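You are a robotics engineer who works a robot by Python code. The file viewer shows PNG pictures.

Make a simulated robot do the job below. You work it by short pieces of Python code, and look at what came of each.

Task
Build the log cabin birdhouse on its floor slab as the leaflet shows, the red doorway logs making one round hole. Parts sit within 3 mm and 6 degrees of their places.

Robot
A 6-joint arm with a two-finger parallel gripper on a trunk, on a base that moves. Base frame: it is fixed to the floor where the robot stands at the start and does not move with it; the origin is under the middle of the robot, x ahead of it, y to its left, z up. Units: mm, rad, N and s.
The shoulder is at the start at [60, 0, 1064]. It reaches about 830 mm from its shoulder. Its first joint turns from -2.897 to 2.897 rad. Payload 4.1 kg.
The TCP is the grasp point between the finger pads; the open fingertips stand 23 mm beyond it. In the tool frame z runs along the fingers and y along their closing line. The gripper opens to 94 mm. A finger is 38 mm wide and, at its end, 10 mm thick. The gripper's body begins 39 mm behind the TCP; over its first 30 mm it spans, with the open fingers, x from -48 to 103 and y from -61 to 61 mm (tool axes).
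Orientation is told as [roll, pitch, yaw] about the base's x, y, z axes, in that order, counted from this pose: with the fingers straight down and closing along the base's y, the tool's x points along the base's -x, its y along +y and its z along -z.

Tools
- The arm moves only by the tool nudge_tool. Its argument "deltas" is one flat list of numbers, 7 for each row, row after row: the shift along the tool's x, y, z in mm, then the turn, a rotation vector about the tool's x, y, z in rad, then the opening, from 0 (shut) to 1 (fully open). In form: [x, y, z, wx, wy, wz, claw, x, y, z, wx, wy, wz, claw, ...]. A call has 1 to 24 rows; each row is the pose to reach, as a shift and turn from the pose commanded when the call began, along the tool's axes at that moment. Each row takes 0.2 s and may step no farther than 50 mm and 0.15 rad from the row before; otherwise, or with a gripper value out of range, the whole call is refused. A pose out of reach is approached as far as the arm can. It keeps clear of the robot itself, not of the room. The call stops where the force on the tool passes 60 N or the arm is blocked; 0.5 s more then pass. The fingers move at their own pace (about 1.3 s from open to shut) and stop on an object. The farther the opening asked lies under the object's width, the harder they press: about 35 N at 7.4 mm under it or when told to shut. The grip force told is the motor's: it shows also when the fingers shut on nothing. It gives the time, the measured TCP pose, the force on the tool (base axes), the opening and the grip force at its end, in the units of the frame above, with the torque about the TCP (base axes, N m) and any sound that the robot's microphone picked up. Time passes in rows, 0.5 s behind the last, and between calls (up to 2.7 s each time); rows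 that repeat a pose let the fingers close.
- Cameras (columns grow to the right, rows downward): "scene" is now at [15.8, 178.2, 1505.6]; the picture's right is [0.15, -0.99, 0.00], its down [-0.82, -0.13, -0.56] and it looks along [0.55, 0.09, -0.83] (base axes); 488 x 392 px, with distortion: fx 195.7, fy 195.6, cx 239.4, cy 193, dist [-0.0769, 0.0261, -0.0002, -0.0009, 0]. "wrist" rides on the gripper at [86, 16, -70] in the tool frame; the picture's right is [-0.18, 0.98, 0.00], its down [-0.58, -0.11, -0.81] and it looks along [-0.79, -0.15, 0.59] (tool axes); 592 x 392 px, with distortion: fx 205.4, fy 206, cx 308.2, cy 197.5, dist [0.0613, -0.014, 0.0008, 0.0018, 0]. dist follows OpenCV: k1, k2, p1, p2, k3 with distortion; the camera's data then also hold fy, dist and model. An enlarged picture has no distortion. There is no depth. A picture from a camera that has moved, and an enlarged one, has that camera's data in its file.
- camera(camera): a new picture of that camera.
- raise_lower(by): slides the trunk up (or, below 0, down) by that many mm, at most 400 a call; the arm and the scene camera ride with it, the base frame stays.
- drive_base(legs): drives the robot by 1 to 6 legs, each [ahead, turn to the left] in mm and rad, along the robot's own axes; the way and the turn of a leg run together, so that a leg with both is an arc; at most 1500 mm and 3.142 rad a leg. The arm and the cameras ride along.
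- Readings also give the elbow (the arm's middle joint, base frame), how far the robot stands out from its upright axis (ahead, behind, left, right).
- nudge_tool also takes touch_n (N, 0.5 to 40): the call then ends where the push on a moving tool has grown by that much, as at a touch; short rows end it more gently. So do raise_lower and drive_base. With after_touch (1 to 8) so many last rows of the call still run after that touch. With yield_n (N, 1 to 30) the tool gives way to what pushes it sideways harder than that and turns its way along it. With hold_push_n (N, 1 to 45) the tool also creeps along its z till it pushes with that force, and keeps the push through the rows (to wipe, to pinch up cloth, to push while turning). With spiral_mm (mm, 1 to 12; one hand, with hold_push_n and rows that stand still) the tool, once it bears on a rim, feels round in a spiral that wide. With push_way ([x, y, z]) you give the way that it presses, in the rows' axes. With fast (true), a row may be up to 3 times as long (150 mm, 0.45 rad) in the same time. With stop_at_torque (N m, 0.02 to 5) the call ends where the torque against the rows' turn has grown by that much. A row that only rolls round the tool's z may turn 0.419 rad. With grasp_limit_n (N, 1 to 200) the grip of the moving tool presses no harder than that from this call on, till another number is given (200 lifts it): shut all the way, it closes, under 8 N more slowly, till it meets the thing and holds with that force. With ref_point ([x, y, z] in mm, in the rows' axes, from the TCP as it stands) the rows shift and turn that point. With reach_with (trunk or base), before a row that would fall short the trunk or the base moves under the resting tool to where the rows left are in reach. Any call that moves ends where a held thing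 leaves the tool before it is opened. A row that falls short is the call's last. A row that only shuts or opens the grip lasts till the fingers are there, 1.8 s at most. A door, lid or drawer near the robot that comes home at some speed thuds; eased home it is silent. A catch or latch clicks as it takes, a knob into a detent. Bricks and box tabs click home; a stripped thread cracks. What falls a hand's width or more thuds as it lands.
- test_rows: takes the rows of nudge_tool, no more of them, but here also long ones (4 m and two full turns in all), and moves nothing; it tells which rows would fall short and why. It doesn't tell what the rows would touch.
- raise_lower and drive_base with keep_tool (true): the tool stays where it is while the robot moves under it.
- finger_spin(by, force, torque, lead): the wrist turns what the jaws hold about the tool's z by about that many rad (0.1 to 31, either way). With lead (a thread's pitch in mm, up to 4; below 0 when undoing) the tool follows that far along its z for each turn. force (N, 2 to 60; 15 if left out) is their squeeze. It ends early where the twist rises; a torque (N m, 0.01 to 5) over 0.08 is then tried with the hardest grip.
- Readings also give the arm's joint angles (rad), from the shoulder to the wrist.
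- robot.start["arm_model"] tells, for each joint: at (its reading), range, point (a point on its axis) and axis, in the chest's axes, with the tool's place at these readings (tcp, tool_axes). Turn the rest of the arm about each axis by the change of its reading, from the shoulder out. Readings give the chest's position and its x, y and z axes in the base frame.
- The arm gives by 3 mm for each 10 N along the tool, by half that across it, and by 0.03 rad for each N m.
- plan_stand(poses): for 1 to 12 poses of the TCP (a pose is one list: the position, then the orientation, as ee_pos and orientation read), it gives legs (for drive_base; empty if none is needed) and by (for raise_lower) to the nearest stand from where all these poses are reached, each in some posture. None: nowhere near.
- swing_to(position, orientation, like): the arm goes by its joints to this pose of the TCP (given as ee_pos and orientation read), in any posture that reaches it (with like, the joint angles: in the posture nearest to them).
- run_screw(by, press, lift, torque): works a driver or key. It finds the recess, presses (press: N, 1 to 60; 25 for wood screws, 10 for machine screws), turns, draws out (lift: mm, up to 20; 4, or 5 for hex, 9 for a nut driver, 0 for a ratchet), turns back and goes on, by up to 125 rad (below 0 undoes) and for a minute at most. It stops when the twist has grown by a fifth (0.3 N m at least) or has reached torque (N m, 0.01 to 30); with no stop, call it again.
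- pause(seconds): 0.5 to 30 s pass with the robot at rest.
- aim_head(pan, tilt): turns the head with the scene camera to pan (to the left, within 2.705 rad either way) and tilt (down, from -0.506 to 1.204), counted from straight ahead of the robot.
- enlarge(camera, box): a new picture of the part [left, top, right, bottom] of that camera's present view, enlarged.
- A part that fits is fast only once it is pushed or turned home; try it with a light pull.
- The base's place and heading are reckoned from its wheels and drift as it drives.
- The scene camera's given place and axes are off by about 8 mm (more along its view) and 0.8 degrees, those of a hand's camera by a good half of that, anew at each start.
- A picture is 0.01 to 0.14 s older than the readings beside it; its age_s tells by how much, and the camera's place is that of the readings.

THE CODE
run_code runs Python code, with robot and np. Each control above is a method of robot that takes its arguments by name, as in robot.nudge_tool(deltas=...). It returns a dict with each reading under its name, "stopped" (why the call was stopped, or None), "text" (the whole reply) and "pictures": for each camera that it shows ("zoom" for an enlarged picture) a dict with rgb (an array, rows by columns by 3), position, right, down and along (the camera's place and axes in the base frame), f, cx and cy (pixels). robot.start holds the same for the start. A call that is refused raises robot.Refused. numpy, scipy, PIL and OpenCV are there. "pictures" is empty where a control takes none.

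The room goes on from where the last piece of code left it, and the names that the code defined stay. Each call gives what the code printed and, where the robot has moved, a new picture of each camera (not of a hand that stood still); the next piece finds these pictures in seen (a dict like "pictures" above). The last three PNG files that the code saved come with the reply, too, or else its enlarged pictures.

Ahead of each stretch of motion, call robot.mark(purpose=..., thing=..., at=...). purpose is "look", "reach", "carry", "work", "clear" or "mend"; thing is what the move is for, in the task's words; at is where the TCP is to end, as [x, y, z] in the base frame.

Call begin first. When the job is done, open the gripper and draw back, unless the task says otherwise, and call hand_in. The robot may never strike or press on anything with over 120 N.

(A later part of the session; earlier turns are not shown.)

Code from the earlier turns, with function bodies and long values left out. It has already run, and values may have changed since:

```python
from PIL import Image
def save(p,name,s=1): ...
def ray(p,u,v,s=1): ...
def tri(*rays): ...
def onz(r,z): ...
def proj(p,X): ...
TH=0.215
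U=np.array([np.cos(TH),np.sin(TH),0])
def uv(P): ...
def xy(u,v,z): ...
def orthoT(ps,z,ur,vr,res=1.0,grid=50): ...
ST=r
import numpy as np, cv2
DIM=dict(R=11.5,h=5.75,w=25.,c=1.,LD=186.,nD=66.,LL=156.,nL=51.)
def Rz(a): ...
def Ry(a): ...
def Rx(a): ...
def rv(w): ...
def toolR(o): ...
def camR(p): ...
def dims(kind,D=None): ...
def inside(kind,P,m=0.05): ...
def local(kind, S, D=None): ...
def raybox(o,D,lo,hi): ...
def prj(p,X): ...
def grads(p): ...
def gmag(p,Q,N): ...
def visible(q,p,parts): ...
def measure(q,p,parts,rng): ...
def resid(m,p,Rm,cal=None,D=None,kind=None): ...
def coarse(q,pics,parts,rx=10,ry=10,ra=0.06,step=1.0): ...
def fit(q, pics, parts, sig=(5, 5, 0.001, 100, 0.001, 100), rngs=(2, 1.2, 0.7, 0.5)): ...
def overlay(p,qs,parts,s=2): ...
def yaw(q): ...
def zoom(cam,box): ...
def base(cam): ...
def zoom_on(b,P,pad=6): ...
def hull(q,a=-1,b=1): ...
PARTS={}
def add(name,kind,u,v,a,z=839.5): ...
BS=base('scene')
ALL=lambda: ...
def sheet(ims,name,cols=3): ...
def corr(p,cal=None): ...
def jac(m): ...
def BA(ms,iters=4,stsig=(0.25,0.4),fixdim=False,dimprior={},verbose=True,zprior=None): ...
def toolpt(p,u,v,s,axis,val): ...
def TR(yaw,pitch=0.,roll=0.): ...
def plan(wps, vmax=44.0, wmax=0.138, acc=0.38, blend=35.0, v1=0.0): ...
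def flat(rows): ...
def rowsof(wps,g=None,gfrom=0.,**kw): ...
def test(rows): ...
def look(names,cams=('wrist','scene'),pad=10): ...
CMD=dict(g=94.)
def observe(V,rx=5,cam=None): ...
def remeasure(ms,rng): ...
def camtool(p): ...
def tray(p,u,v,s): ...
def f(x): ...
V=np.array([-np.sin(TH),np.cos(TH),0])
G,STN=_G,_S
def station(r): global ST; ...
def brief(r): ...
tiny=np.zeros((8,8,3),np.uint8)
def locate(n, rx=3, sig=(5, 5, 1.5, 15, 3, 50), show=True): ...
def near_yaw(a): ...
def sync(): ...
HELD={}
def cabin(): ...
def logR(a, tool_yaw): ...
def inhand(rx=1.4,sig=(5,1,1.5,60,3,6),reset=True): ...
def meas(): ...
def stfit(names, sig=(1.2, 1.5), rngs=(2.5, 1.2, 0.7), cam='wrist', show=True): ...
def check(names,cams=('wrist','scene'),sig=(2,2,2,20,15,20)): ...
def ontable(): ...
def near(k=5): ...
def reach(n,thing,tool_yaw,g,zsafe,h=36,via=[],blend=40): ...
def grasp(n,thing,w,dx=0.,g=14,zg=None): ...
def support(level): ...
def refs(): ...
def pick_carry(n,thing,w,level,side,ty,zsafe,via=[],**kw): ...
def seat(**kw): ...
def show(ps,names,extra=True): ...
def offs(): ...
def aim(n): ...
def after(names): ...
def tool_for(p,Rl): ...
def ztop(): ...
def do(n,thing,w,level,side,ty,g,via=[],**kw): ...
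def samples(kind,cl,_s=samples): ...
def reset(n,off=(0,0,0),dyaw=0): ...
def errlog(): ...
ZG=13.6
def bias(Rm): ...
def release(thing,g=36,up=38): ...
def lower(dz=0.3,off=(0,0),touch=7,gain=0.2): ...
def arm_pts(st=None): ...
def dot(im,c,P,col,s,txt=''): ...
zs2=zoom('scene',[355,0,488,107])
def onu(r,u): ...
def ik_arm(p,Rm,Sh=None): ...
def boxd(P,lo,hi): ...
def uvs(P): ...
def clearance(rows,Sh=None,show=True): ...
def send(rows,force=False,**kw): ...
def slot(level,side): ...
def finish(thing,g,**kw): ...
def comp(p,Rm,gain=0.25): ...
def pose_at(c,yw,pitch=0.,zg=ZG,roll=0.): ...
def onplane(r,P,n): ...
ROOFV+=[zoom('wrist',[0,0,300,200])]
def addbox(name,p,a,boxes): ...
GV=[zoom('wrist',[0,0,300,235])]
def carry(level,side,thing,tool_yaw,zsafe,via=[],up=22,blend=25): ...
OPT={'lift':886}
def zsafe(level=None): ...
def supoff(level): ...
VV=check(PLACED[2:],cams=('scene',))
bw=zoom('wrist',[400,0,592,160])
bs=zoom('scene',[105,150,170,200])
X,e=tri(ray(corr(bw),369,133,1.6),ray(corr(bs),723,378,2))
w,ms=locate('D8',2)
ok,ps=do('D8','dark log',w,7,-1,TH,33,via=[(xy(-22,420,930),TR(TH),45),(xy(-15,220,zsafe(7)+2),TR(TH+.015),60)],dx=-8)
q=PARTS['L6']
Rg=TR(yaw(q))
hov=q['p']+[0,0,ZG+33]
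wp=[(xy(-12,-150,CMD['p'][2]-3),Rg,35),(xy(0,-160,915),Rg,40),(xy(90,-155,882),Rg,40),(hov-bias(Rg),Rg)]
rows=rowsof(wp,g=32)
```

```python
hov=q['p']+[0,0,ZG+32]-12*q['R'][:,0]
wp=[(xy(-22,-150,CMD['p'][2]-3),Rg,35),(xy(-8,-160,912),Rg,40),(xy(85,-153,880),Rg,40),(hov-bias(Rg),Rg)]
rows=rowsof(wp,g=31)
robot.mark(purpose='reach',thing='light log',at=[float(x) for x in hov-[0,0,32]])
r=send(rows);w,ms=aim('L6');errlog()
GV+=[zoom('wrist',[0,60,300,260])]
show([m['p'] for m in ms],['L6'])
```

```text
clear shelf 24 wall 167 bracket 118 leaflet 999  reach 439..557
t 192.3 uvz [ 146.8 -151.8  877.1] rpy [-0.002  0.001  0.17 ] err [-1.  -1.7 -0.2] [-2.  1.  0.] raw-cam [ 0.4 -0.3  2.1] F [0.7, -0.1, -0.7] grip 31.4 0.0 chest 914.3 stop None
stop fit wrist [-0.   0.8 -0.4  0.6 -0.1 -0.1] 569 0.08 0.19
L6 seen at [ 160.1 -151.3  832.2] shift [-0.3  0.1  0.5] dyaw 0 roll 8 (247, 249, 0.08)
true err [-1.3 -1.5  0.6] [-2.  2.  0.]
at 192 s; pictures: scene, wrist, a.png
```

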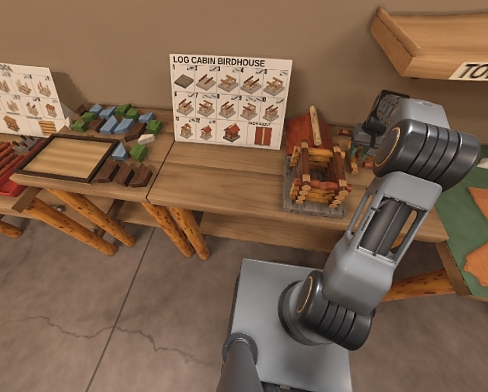

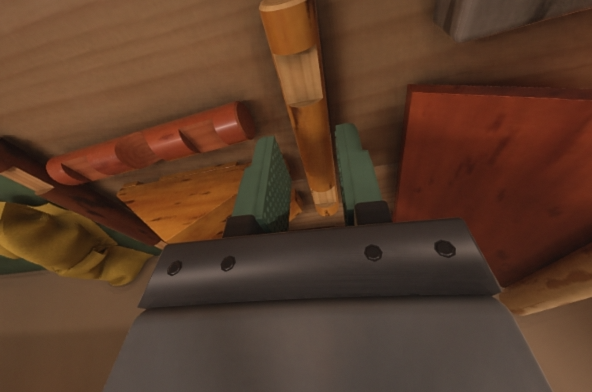

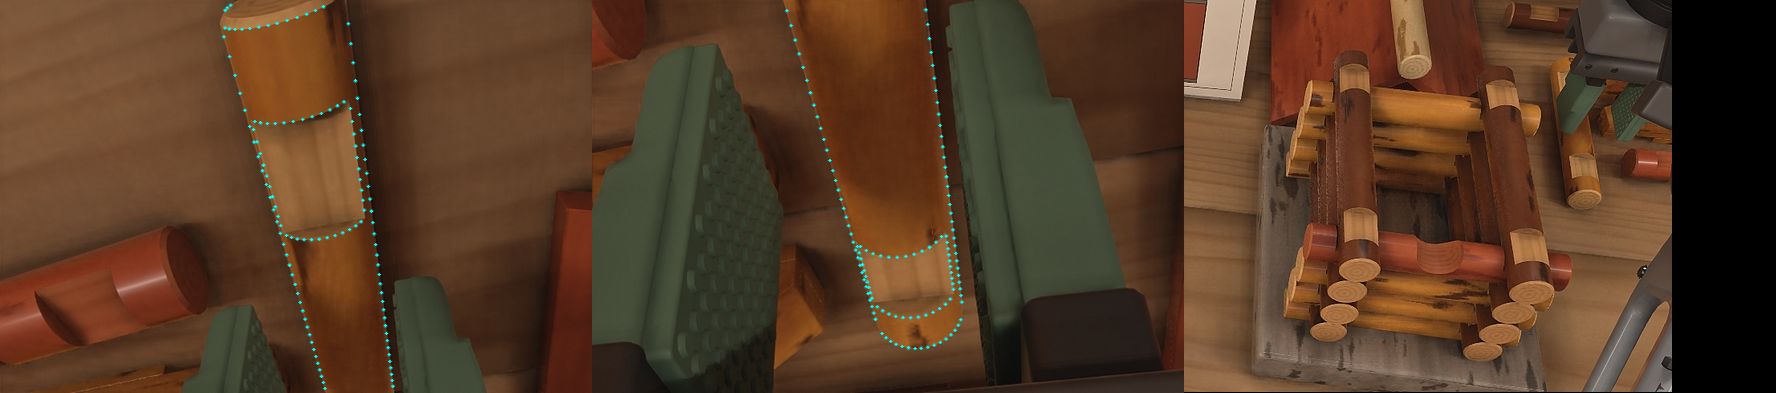

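```python
ROOFV+=[zoom('wrist',[380,60,592,330])]
OPT['lift']=872;Rg=TR(TH-0.047);z8=zsafe(8)
via=[(xy(75,-155,880),Rg,35),(xy(-22,-165,915),Rg,40),(xy(-35,-160,z8+2),TR(TH-.15),25),(xy(-25,-10,z8+2),TR(TH-1.15),40)]
ok,ps=do('L6','light log',w,8,1,TH-np.pi/2,36,via=via,dx=-12)
show(ps[-1:],['L6'])
```

```text
t 194.2 uvz [ 145.6 -150.7  846.3] rpy [-0.001 -0.001  0.17 ] err [-2.2 -0.9  0.4] [-1. -1.  1.] raw-cam [1.1 0.  1. ] F [-0.7, -0.6, 0.5] grip 22.1 16.8 chest 914.3 stop None
  >> mean force: [0.11, -0.13, -0.25]
in hand [-14.34  -0.25  14.25] [-13.   3.   4.] (145, 145, 0.06)
t 198.7 uvz [ 64.   22.3 980.6] rpy [-0.003  0.    -1.335] err [ 0.4 -1.1 -1.3] [1. 4. 0.] raw-cam [ 0.1 -0.6  1.4] F [0.0, -0.1, -0.3] grip 22.1 17.3 chest 914.3 stop None
stop fit wrist [-0.7  0.7 -0.3 -1.2 -0.8  0.3] 570 0.14 0.38
in hand [-14.33  -0.19  14.14] [-14.   4.   3.] (135, 135, 0.05)
log - place: u,v,z [-0.83 -1.45 21.63] yaw 1.1 pitch -3.2 roll 10 | true err [-0.6 -1.3 -0.5] [-0.  4. -0.]
t 200.6 uvz [ 64.1  25.1 961.1] rpy [-0.004  0.001 -1.335] err [-0.1  1.7  1. ] [2. 5. 2.] raw-cam [-0.  -1.4 -0.2] F [-0.9, -0.7, -0.2] grip 22.1 16.7 chest 914.3 stop None
stop fit wrist [-0.3 -0.   2.1 -2.1  0.8  0.4] 519 0.09 0.43
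in hand [-14.35  -0.26  14.21] [-8.  4.  3.] (147, 147, 0.06)
log - place: u,v,z [-0.49 -0.23  0.14] yaw 1.8 pitch -3.5 roll 5 | true err [-0.2 -0.  -0.1] [0. 4. 2.]
t 202.4 uvz [ 63.6  24.5 998.7] rpy [-0.005 -0.    -1.343] err [-0.5  1.   0.6] [ 1.  5. -6.] raw-cam [ 0.8 -0.4  0.4] F [0.6, 0.0, 0.7] grip 36.2 0.0 chest 914.3 stop None
stop fit wrist [-0.1  0.5  1.2  0.5 -0.  -0.1] 326 0.1 0.42
stop fit scene [-0.  -0.   0.3 -0.  -0.1  0. ] 40 0.14 0.39
R1 (6, -1) off [-0.4  0.6  0.1] yaw -6 pitch 1 roll 1 (195, 197, 0.12)
D7 (7, 1) off [-0.9 -0.   0.3] yaw 0 pitch 0 roll 2 (413, 419, 0.15)
D8 (7, -1) off [-0.5  0.7  0.2] yaw 0 pitch -1 roll 0 (247, 251, 0.14)
L6 (8, 1) off [-1.  -0.2  0.4] yaw -4 pitch -1 roll -2 (373, 392, 0.11)
at 202 s; pictures: scene, wrist, a.png
```

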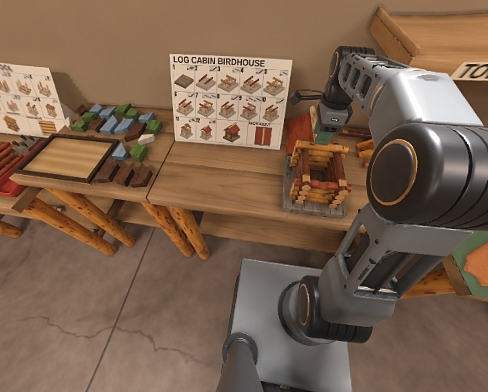

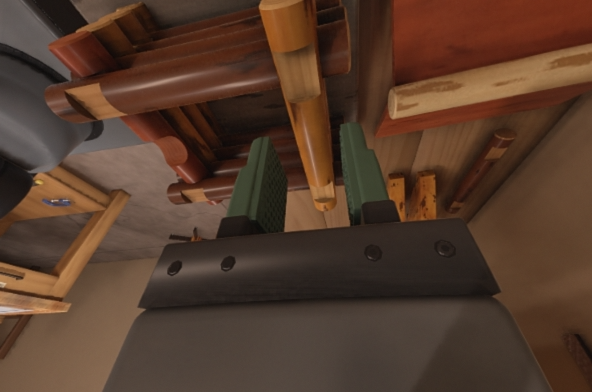

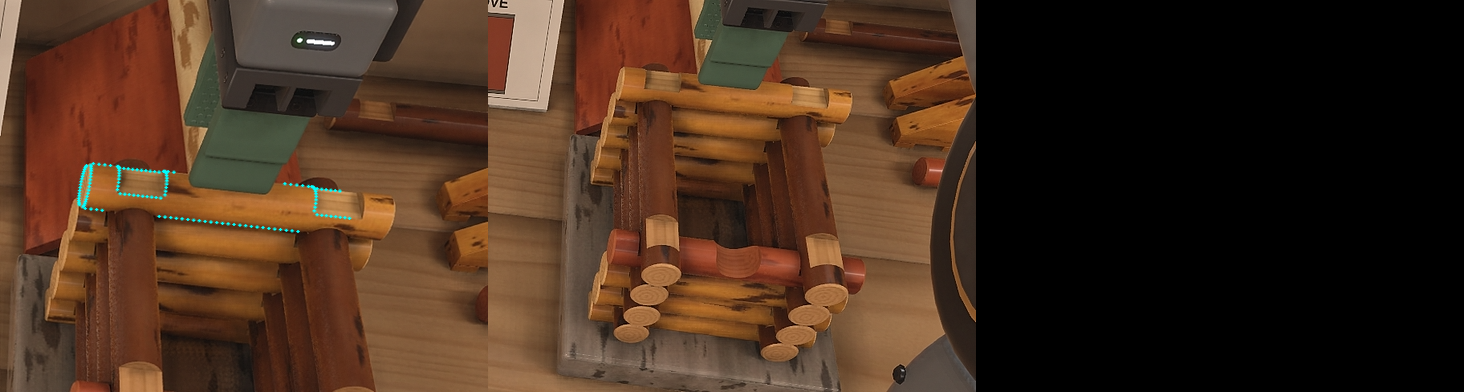

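```python
ROOFV+=[zoom('wrist',[370,0,592,147])]
bk=zoom('wrist',[500,300,592,392]);save(bk,'a.png',1.5)
GV+=[zoom('wrist',[370,120,530,226])];save(GV[-1],'b.png',1.5)
```

```text
at 202 s; pictures: a.png, b.png
```

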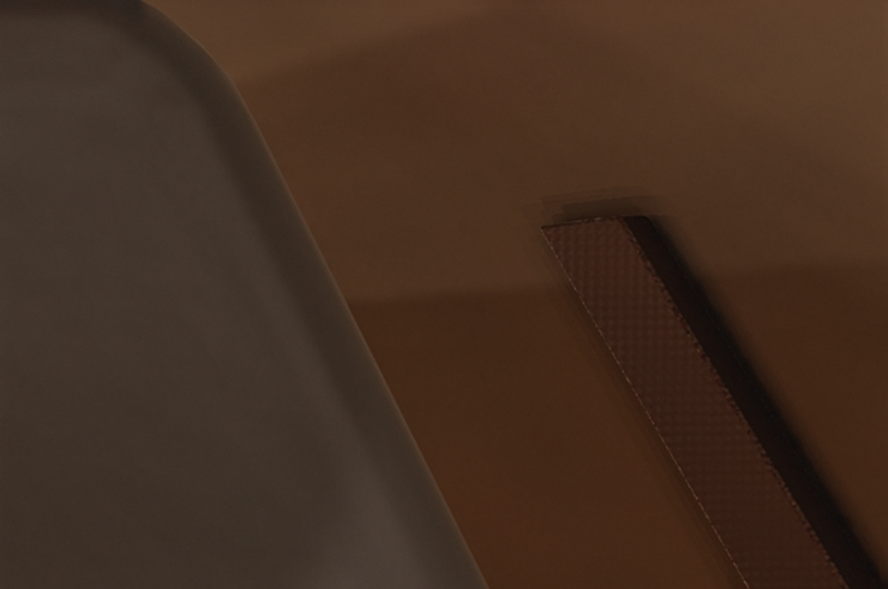

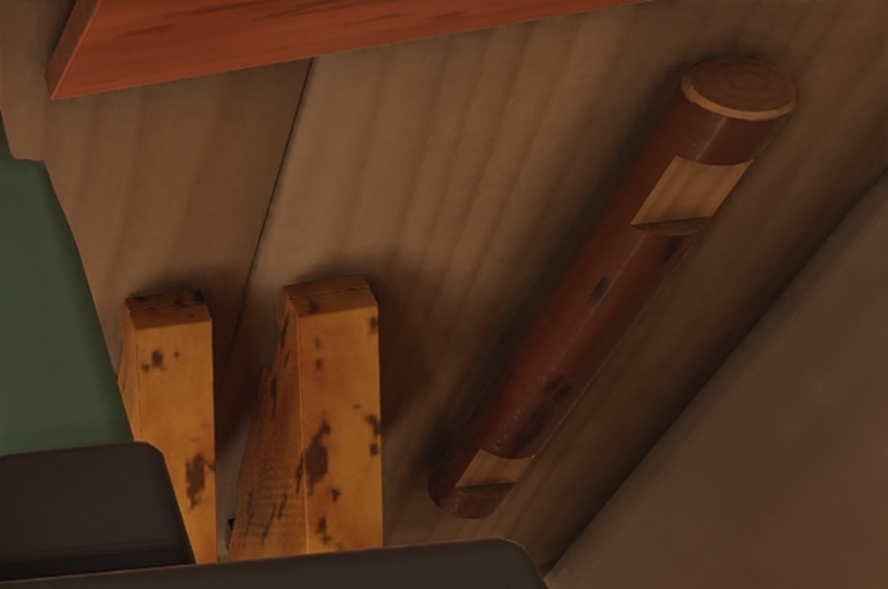

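```python
X,e=tri(ray(corr(bk),622,217,1.5),ray(corr(zs2),427,568,2));print('bracket',uv(X),e)
def clearance(rows,Sh=None,show=True):
    out=[]
    for p,Rm,*_ in rows:
        W,E,E2,D=ik_arm(p,Rm,Sh);t=np.linspace(0,1,14)[:,None]
        P=np.r_[W+(E2-W)*t,[W,E],[p+Rm@x for x in([86,16,-72],[0,0,-100],[0,25,-65],[0,-25,-65],[-25,0,-85])]];rad=np.r_[40+10*t[:,0],50,75,28,50,32,32,32]
        Q=uvs(P);sh=(boxd(Q,[62,-1500,1163],[400,-89,1225])-rad).min();wall=(370-Q[:,0]-rad).min()
        bk=(np.minimum(boxd(Q,[110,-335,1153],[400,-290,1165]),boxd(Q,[358,-335,1030],[400,-290,1165]))-rad).min()
        lf=np.where((Q[:,1]>118-rad)&(Q[:,2]<1090+rad),(158-(Q[:,1]-123)*.045+.56*(Q[:,2]-824)-Q[:,0])*.873-rad,999).min()
        out.append((sh,wall,bk,lf,D))
    o=np.array(out)
    if show: print('clear shelf %.0f wall %.0f bracket %.0f leaflet %.0f  reach %.0f..%.0f'%(*o[:,:4].min(0),o[:,4].min(),o[:,4].max()))
    return o
q=PARTS['R2'];q['moved']=True;a_=yaw(q)-np.pi/2;fw=Rz(a_)[:,0];Rr=TR(a_)
pr=q['p']*[1,1,0]+fw*9+[0,0,866.4]
wp=[(xy(-25,-15,CMD['p'][2]),TR(TH-.75),40),(xy(-25,-175,975),Rr,45),(xy(10,-255,900),Rr,45),(pr+[0,0,12]-30*fw,Rr,20),(pr+[0,0,5]-bias(Rr),Rr)]
rows=rowsof(wp,g=40);print(clearance(rows)[:,0].round(0))
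robot.mark(purpose='reach',thing='red doorway log',at=[float(x) for x in pr])
r=send(rows);stfit(['R2','D9','D10']);errlog();mp,mR=meas();print('tip',uv(mp+23*mR[:,2]),'want',uv(pr)-[0,0,23])
w,ms=locate('R2',0);show([m['p'] for m in ms],['R2'],False)
```

```text
bracket [ 368.118 -295.284 1040.282] [0.3, 0.3]
clear shelf 33 wall 169 bracket 49 leaflet 169  reach 432..594
[61. 57. 54. 53. 54. 54. 54. 49. 40. 37. 37. 37. 36. 33. 38. 43. 44. 38. 38. 39.]
t 206.7 uvz [ 142.1 -265.4  871.4] rpy [0.002 0.001 0.283] err [-1.7  0.2  0. ] [ 2.  1. -1.] raw-cam [ 0.6 -0.7  0.8] F [1.6, 0.3, 0.0] grip 40.2 0.0 chest 914.3 stop None
stop fit wrist [-0.   0.3  1.2 -0.  -0.3  1.2] 278 0.06 0.18
true err [-0.5  0.3 -0.5] [ 3.  1. -2.]
tip [ 143.224 -265.542  847.916] want [ 144.008 -266.489  843.4  ]
R2 seen at [ 134.9 -267.1  831.8] shift [-0.1 -0.   0. ] dyaw 0 roll 7 (122, 123, 0.06)
at 207 s; pictures: scene, wrist, a.png
```

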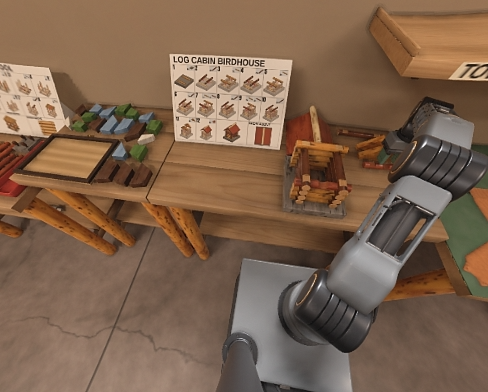

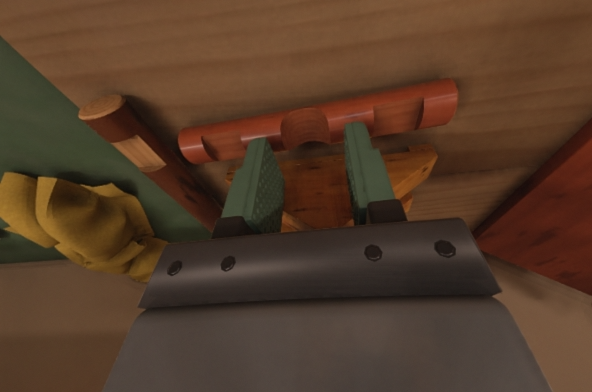

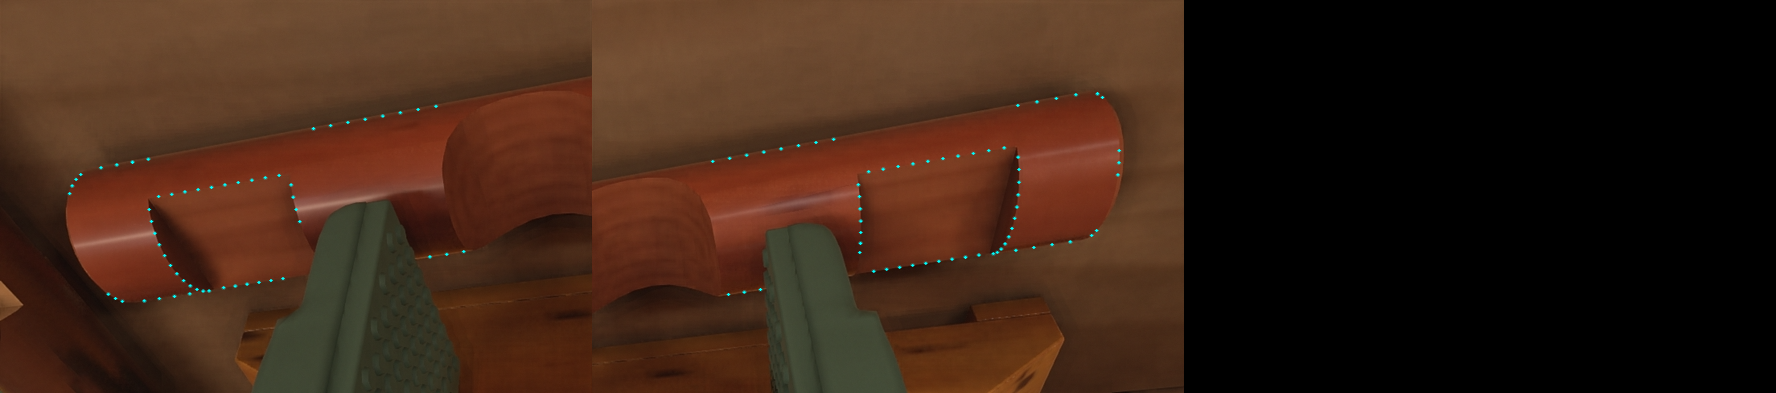

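```python
def rollangle(q): return np.degrees(np.arctan2(q['R'][2,1],q['R'][2,2]))
def stroke(length,h=5):
    p0=CMD['p'].copy();zs=[z for z in np.r_[np.arange(2,h-1.5,2),np.arange(h-1,h+3.1,1)]]
    r=send([(p0+[0,0,-z],CMD['R'],40) for z in zs],touch_n=2.5);assert r['stopped']
    p0=CMD['p'].copy();ss=np.array([0,2,5,9,14,19,24,29,33,35.5,36.8])/36.8*length
    r=send([(p0-fw*s+[0,0,-0.7],CMD['R'],40) for s in ss],hold_push_n=4);return r
def refit_roll(q,travel,ang):
    q['p']=q['p']-fw*travel;q['R']=rv(np.cross([0,0,1.],-fw)*ang)@q['R']
    stfit(['D9','D10']);VV=look([q['name']],cams=('wrist',))[q['name']]
    coarse(q,VV,ALL(),3,4,0.024,0.7);fit(q,VV,ALL(),sig=(5,5,.3,250,2,50),rngs=(2.5,1.5,1,.7,.5))
    print(uv(q['p']).round(2),round(yaw(q)-TH,4),'roll deg',rollangle(q).round(1),q['fit']);return VV
robot.mark(purpose='work',thing='red doorway log',at=[float(x) for x in pr-37*fw])
r=stroke(37.2,4.6)
VV=refit_roll(q,18.7,np.pi/2);errlog();show(VV,['R2'],False)
```

```text
t 208.3 uvz [ 143.1 -267.   866.1] rpy [ 0.    -0.003  0.281] err [-0.4 -1.2  2.3] [ 1. -3. -4.] raw-cam [-0.   0.8 -0.5] F [-0.8, -0.4, 1.9] grip 40.2 0.0 chest 914.3 stop None
Traceback (most recent call last):
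  File "code69", line 14, in <module>
    r=stroke(37.2,4.6)
  File "code69", line 5, in stroke
    r=send([(p0+[0,0,-z],CMD['R'],40) for z in zs],touch_n=2.5);assert r['stopped']
                                                                       ~^^^^^^^^^^^
AssertionError
at 208 s; pictures: scene, wrist
```

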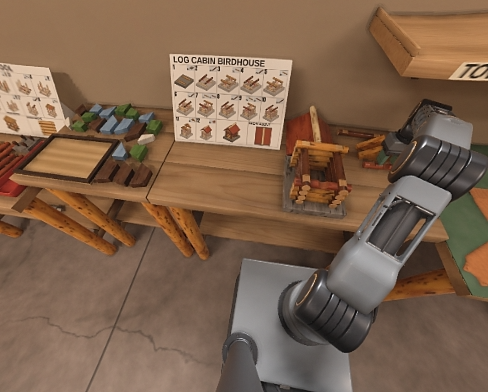

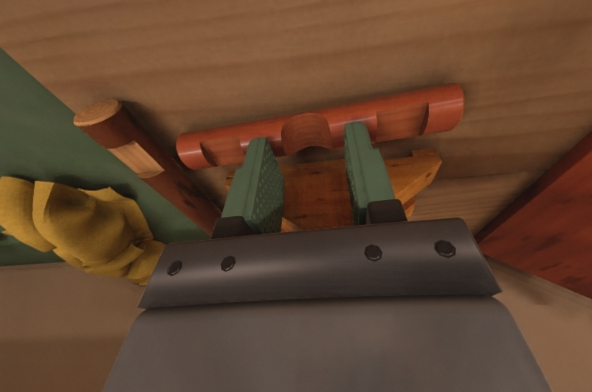

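```python
def drag(length):
    p0=CMD['p'].copy();ss=np.array([2,5,9,14,19,24,29,33,35.5,36.8])/36.8*length
    return send([(p0-fw*s,CMD['R'],40) for s in ss],hold_push_n=4)
r=drag(37.2)
VV=refit_roll(q,18.7,np.pi/2);errlog();show(VV,['R2'],False)
```

```text
t 210.8 uvz [ 106.1 -267.6  866. ] rpy [0.002 0.    0.281] err [-0.8  0.8  2.2] [ 1.  1. -3.] raw-cam [ 0.9 -0.4 -0.6] F [0.1, 1.1, 2.1] grip 40.2 0.1 chest 914.2 stop None
stop fit wrist [-1.2 -0.2  0.4  0.1  0.1 -0.2] 127 0.04 0.1
[ 116.57 -268.42  831.58] 1.6401 roll deg -90.9 (88, 90, 0.06)
true err [-0.5 -0.2  1.8] [ 1.  1. -3.]
at 211 s; pictures: scene, wrist, a.png
```

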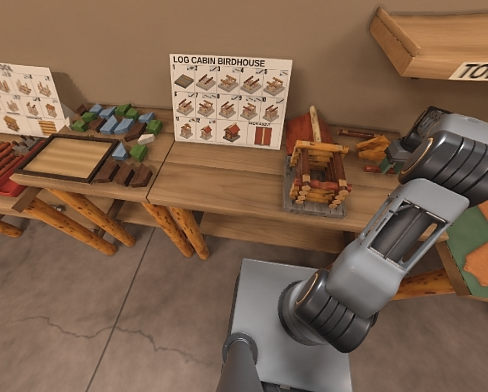

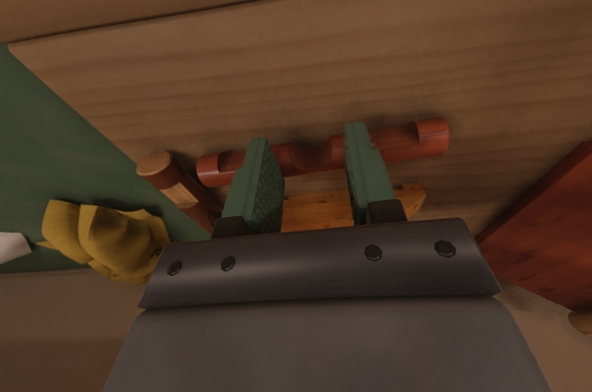

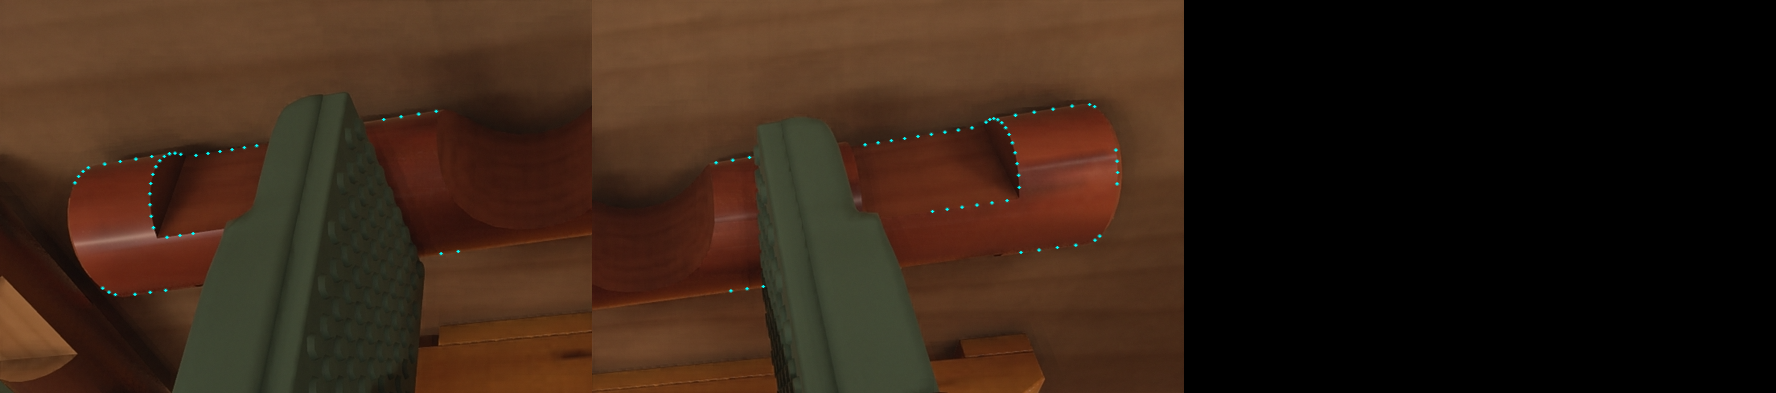

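```python
p0=CMD['p'].copy()
robot.mark(purpose='work',thing='red doorway log',at=[float(x) for x in pr-56*fw])
r=send([(p0+fw*s+[0,0,z],CMD['R'],40) for s,z in[(0,4),(1,7.5),(7,9),(14,9),(18.5,7),(19,4),(19,1.5),(19,0)]])
VV=refit_roll(q,0,0);errlog()
if abs(rollangle(q)+90)<8:
    r=drag(37.0);VV=refit_roll(q,18.6,np.pi/2);errlog()
show(VV,['R2'],False)
```

```text
t 212.7 uvz [ 124.7 -267.3  866.3] rpy [-0.     0.002  0.282] err [-0.9 -0.3  2.5] [-1.  2. -2.] raw-cam [ 0.2  0.6 -0.7] F [0.0, -0.9, 2.5] grip 40.2 0.0 chest 914.3 stop None
stop fit wrist [-0.5 -0.4  0.9  0.   0.1 -0.1] 135 0.04 0.08
[ 116.6  -268.5   831.34] 1.6402 roll deg -90.3 (129, 130, 0.06)
true err [-0.5 -0.6  1.6] [-1.  2. -2.]
t 215.0 uvz [  87.9 -269.8  866.1] rpy [0.    0.001 0.282] err [-0.8 -0.2  2.3] [-0.  1. -2.] raw-cam [ 0.4 -0.6  0.8] F [-0.2, 0.4, 3.8] grip 40.1 0.1 chest 914.3 stop None
stop fit wrist [-0.4 -0.4  0.7 -0.   0.1 -0.1] 110 0.04 0.08
[  98.26 -269.68  831.36] 1.6404 roll deg -179.4 (77, 78, 0.05)
true err [-0.6 -0.5  1.6] [-0.  1. -2.]
at 215 s; pictures: scene, wrist, a.png
```

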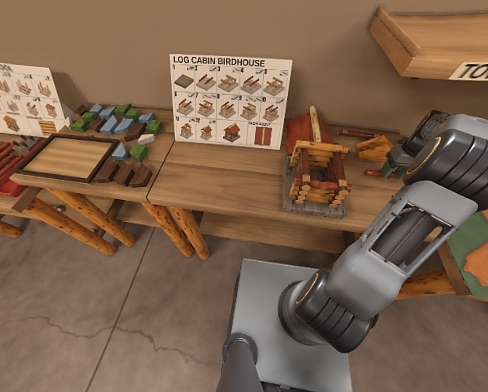

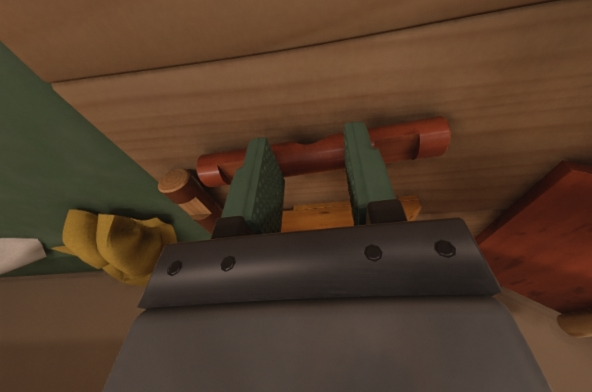

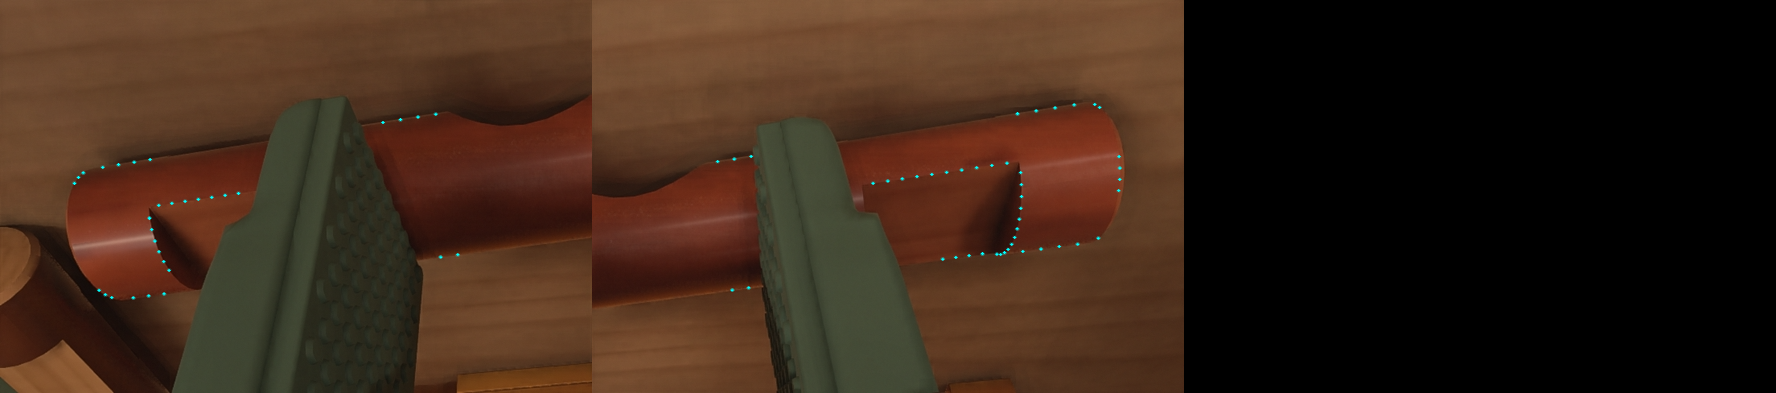

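```python
q['p'][2]=G['zt']+DIM['R'];q['R']=Rz(yaw(q))@Rx(np.pi);Rg=TR(yaw(q));hov=q['p']+[0,0,ZG+36]
robot.mark(purpose='reach',thing='red doorway log',at=[float(x) for x in q['p']+[0,0,ZG]])
r=send(rowsof([(CMD['p']+[0,0,12],CMD['R'],5),(hov-bias(Rg),Rg)],g=34))
stfit(['D9','D10']);w,ms=locate('R2',3,sig=(5,5,1,100,3,50));errlog();print(rollangle(w))
GV+=[zoom('wrist',[0,0,300,235])]
show([m['p'] for m in ms],['R2'])
```

```text
t 218.1 uvz [  98.1 -269.6  882.9] rpy [0.004 0.001 1.851] err [ 0.9 -0.2  1.5] [-2.  4. -5.] raw-cam [-2.3 -0.4 -0.8] F [0.4, -0.2, -0.3] grip 34.5 0.1 chest 914.3 stop None
stop fit wrist [ 2.1 -0.8  0.6 -0.6  0.2  0.3] 82 0.2 0.39
R2 seen at [  97.9 -269.7  832. ] shift [-0.4  0.   0.2] dyaw 1 roll -10 (179, 187, 0.07)
true err [-1.3 -0.1  0.5] [-1.  4. -5.]
-179.45119073490469
at 218 s; pictures: scene, wrist, a.png
```

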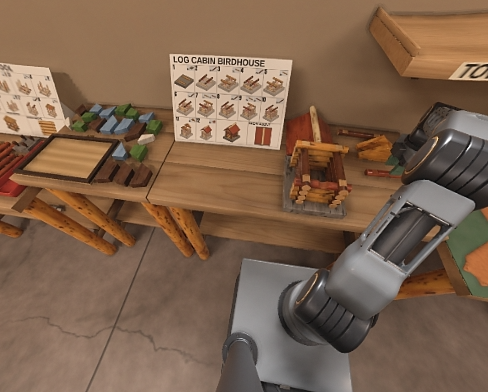

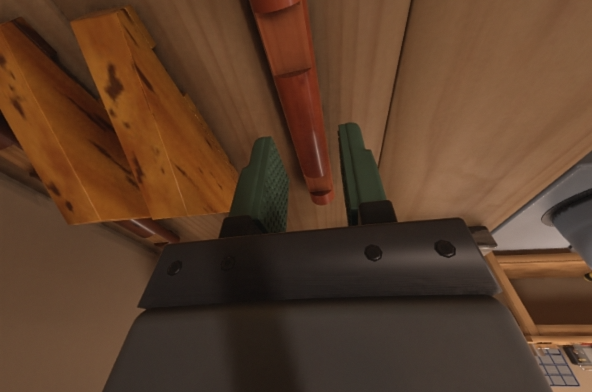

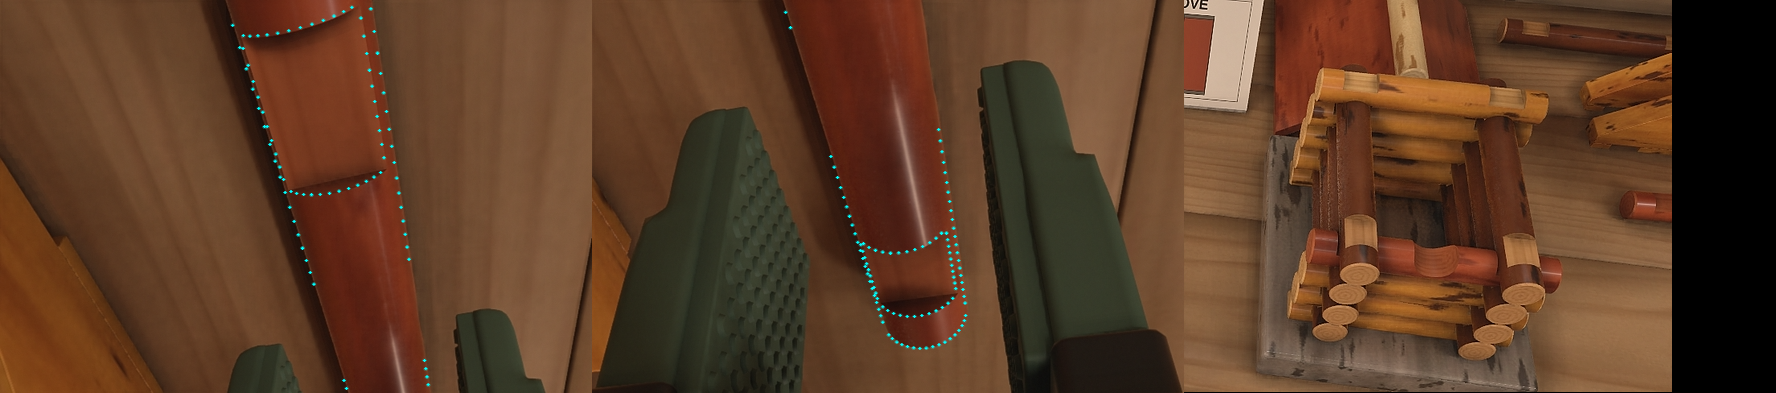

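```python
def grasp(n,thing,w,dx=0.,g=18.6,zg=None):
    zg=ZG if zg is None else zg
    a=near_yaw(yaw(w));Rg=TR(a);p=w['p']+[0,0,zg]+dx*w['R'][:,0]
    pc,Rc=comp(p,Rg);h=CMD['p'][2]-pc[2]
    rows=rowsof([(pc+[0,0,h-7],Rc,3),(pc,Rc)],vmax=16,acc=0.45)
    rows+=[(pc,Rc,CMD['g']),(pc,Rc,g)]
    robot.mark(purpose='reach',thing=thing,at=[float(x) for x in p]);r=send(rows)
    fl=w['R'][2,2]<0
    HELD.update(n=n,flip=fl,p=Rg.T@(w['p']-p),R=Rg.T@Rz(yaw(w))@(Rx(np.pi) if fl else np.eye(3)));sync()
    return r
OPT['lift']=880;Rg=TR(TH+1.6);z8=850.5+7*11.9+11.7+42
_zs=zsafe
def zsafe(level=None): return z8 if level==8 else _zs(level)
ok,ps=do('R2','red doorway log',w,8,-1,TH+np.pi/2,34,via=[(xy(0,-255,915),Rg,40),(xy(-60,-200,z8+3),TR(TH+1.587),35)],zg=13.1)
zsafe=_zs
show(ps[-1:],['R2'])
```

```text
t 220.2 uvz [  97.1 -269.8  843.1] rpy [ 0.    -0.001  1.857] err [ 0.3 -0.6 -2. ] [ 1.  1. -1.] raw-cam [ 0.4 -1.3  3. ] F [-0.6, 0.5, -0.1] grip 22.8 17.5 chest 914.3 stop None
  >> mean force: [0.12, -0.13, 0.06]
in hand [-0.39 -0.19 12.82] [3139.    2.   -6.] (115, 117, 0.08)
t 223.4 uvz [-66.7   6.2 982.2] rpy [ 0.004 -0.001  1.806] err [ 0.5 -1.   1.7] [-2.  4.  3.] raw-cam [-0.4  0.7  0. ] F [0.5, 0.1, -0.3] grip 22.8 17.6 chest 914.3 stop None
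stop fit wrist [ 0.   0.8  1.1 -1.1  0.4 -0.9] 400 0.09 0.3
in hand [-0.29 -0.1  12.69] [3137.    2.  -11.] (108, 111, 0.06)
log - place: u,v,z [-0.63  0.7  23.88] yaw 4.4 pitch -5.1 roll -9 | true err [0.4 0.3 1.8] [-1.  3.  4.]
t 225.1 uvz [-65.9   8.5 959.6] rpy [ 0.005 -0.     1.805] err [0.8 1.3 1. ] [-5.  5.  3.] raw-cam [-0.5 -1.5 -0.8] F [1.0, -0.9, -0.3] grip 22.8 17.9 chest 914.3 stop None
stop fit wrist [ 0.2 -1.4 -0.2 -1.1  0.8 -1.2] 359 0.1 0.3
in hand [-0.33 -0.17 12.77] [3137.    4.  -10.] (121, 130, 0.07)
log - place: u,v,z [-0.35  0.8   0.32] yaw 2.5 pitch -5.1 roll -9 | true err [0.6 0.3 0.1] [-3.  5.  4.]
t 227.0 uvz [-64.8   6.5 997.2] rpy [-0.    -0.002  1.799] err [ 2.3 -0.4  0.5] [-2. -0. -3.] raw-cam [-0.8  1.8 -0.8] F [0.3, 0.3, -0.5] grip 33.8 0.2 chest 914.3 stop None
stop fit wrist [ 0.4 -1.2 -1.2 -0.1 -0.1  0.2] 99 0.03 0.11
stop fit scene [ 0.2 -0.2  1.   0.1 -0.2  0. ] 29 0.19 0.4
D7 (7, 1) off [ 0.   0.1 -0.6] yaw 1 pitch 0 roll 1 (181, 225, 0.2)
D8 (7, -1) off [-0.1  0.8 -0.4] yaw 2 pitch 6 roll -1 (100, 208, 0.12)
L6 (8, 1) off [-0.7 -0.   0.5] yaw -5 pitch 1 roll 1 (245, 301, 0.14)
R2 (8, -1) off [-0.1  0.2 -1. ] yaw -5 pitch -4 roll 0 (305, 337, 0.15)
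at 227 s; pictures: scene, wrist, a.png
```

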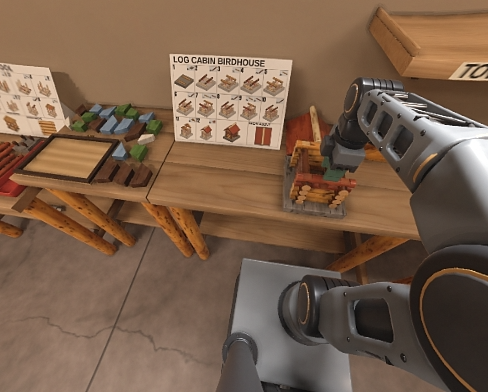

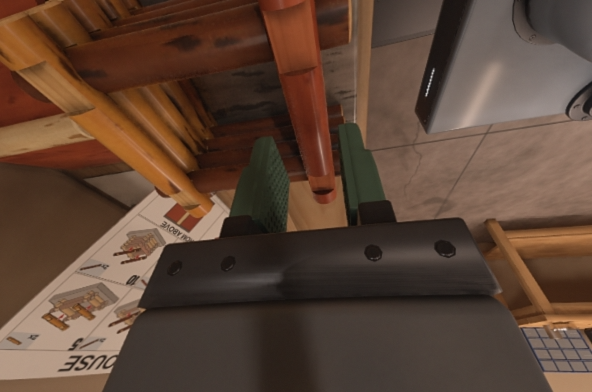

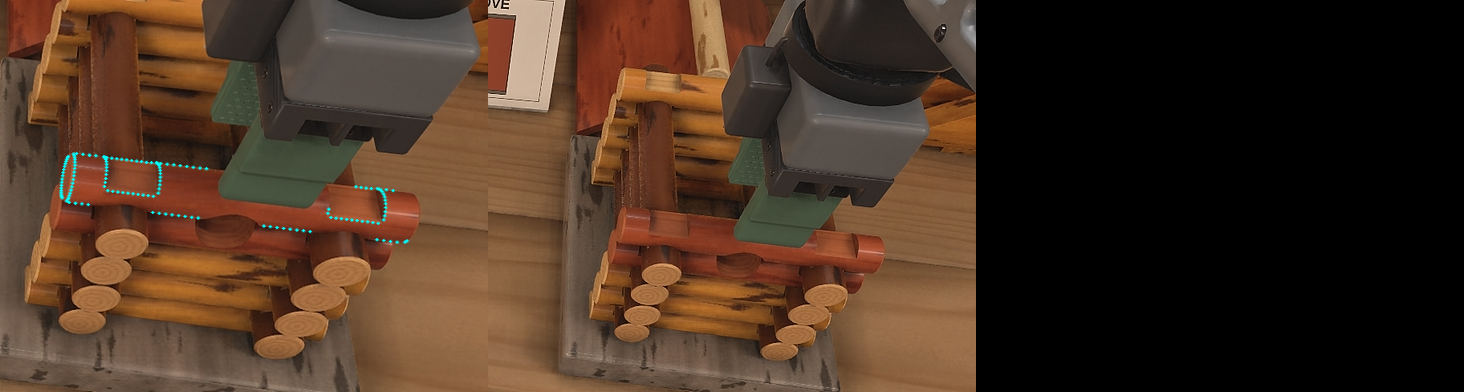

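```python
for n in('D9','D10'): print(n,uv(PARTS[n]['p']).round(1),round(yaw(PARTS[n])-TH,3))
Sh0=arm_pts()[2]
keys={'D9':[(200,-375,845),(200,-375,877),(100,-360,877)],'D10':[(300,-207,845),(300,-207,877),(295,-150,905),(230,-145,905),(150,-145,900),(80,-150,890)],
'G1':[(182,-258,880),(182,-220,903),(120,-220,900),(60,-240,895)],'G2':[(233,-260,880),(233,-222,903),(150,-220,900)],'roof':[(236,2,915),(236,2,950),(200,2,1060)]}
for du in(70,85,100):
  for dz in(0,-40,-80,-120):
    s='fwd %d dz %d: '%(du,dz)
    for k,P in keys.items():
        o=clearance([(xy(*p),TR(TH+(0 if k in('D9','roof') else np.pi/2))) for p in P],Sh0+[0,0,dz]+du*U,show=False);s+='%s sh %.0f D %.0f | '%(k,o[:,0].min(),o[:,4].max())
    print(s)
save(tiny,'t.png')
```

```text
D9 [ 201.6 -374.4  831.8] 0.017
D10 [ 301.8 -206.4  831.8] 1.564
fwd 70 dz 0: D9 sh 35 D 642 | D10 sh -16 D 650 | G1 sh -10 D 565 | G2 sh -4 D 610 | roof sh 41 D 594 | 
fwd 70 dz -40: D9 sh 45 D 651 | D10 sh 3 D 659 | G1 sh 6 D 577 | G2 sh 10 D 621 | roof sh 41 D 616 | 
fwd 70 dz -80: D9 sh 55 D 664 | D10 sh 20 D 671 | G1 sh 23 D 591 | G2 sh 24 D 634 | roof sh 41 D 641 | 
fwd 70 dz -120: D9 sh 59 D 678 | D10 sh 31 D 686 | G1 sh 33 D 607 | G2 sh 33 D 649 | roof sh 41 D 666 | 
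fwd 85 dz 0: D9 sh 32 D 630 | D10 sh -22 D 636 | G1 sh -15 D 553 | G2 sh -13 D 597 | roof sh 41 D 581 | 
fwd 85 dz -40: D9 sh 42 D 640 | D10 sh -3 D 646 | G1 sh 2 D 564 | G2 sh 7 D 608 | roof sh 41 D 604 | 
fwd 85 dz -80: D9 sh 53 D 652 | D10 sh 18 D 658 | G1 sh 19 D 579 | G2 sh 21 D 621 | roof sh 41 D 629 | 
fwd 85 dz -120: D9 sh 59 D 667 | D10 sh 30 D 672 | G1 sh 33 D 595 | G2 sh 33 D 637 | roof sh 41 D 655 | 
fwd 100 dz 0: D9 sh 26 D 619 | D10 sh -27 D 622 | G1 sh -19 D 540 | G2 sh -20 D 584 | roof sh 41 D 569 | 
fwd 100 dz -40: D9 sh 39 D 629 | D10 sh -9 D 632 | G1 sh -2 D 552 | G2 sh 2 D 595 | roof sh 41 D 592 | 
fwd 100 dz -80: D9 sh 50 D 641 | D10 sh 12 D 645 | G1 sh 15 D 567 | G2 sh 18 D 609 | roof sh 41 D 618 | 
fwd 100 dz -120: D9 sh 59 D 656 | D10 sh 28 D 659 | G1 sh 32 D 584 | G2 sh 32 D 625 | roof sh 41 D 644 |
at 227 s; pictures: t.png
```

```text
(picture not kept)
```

```python
import os,glob
fs=sorted(glob.glob('*_scene.png'),key=lambda s:int(s.split('_')[0]));print(len(fs),fs[-5:])
im=Image.open(fs[-1]);print(im.info)
print(ST['stands out'],robot.start['arm_model']['point'])
b1=zoom('wrist',[360,0,592,180]);save(b1,'b.png',1.5)
```

```text
0 []
Traceback (most recent call last):
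  File "code75", line 4, in <module>
    im=Image.open(fs[-1]);print(im.info)
                  ~~^^^^
IndexError: list index out of range
at 227 s; pictures: none, as the robot has not moved
```

```python
print(os.getcwd(),len(os.listdir('.')),sorted(os.listdir('.'))[:12],[f for f in os.listdir('.') if 'scene' in f][-5:])
print(ST['stands out'],robot.start['arm_model']['point'])
b1=zoom('wrist',[360,0,592,180]);save(b1,'b.png',1.5)
def links(p,Rm,Sh):
    W,E,E2,D=ik_arm(p,Rm,Sh);h=(W-Sh)*[1,1,0];h/=np.linalg.norm(h);return W,E,E2,np.cross([0,0,1.],h)
def drawarm(b,s=2.5):
    st=b['st'];Sh=arm_pts(st)[2];W,E,E2,ax=links(np.array(st['ee_pos']),toolR(st['orientation']),Sh);c=corr(b)
    im=cv2.resize(b['rgb'],None,fx=s,fy=s,interpolation=cv2.INTER_CUBIC);h=np.cross(ax,[0,0,1.]);t=np.linspace(0,2*np.pi,40)[:,None]
    def pl(P,col): q=((proj(c,P)[0]+.5)*s).astype(np.int32);cv2.polylines(im,[q],False,col,1)
    for C,r_,hw in((E,60,70),(Sh,70,80),(W,38,42)):
        for sg in(-1,1): pl(C+sg*hw*ax+r_*(np.cos(t)*h+np.sin(t)*[0,0,1]),(0,255,255) if sg>0 else (255,255,0))
    pl(np.linspace(Sh,E,10),(0,255,0));pl(np.linspace(E2,W,10),(0,255,0));return im
save(drawarm(BS),'a.png');save(drawarm(base('scene')),'c.png')
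```

```text
/workdir/runs/start0 14 ['.link', '.mark', '.new', '.shown', 'a.png', 'b.png', 'c.png', 'lib.py', 'lib2.py', 'lib3.py', 'now.json', 'pics'] []
[410.0, 260.0, 288.0, 268.0] [[60.0, 0.0, -160.8], [60.0, 0.0, 0.1], [59.6, 0.4, 93.7], [85.3, -23.2, 312.5], [168.2, -99.3, 328.2], [334.1, -251.6, 286.0], [334.1, -251.6, 216.0]]
at 227 s; pictures: b.png, a.png, c.png
```

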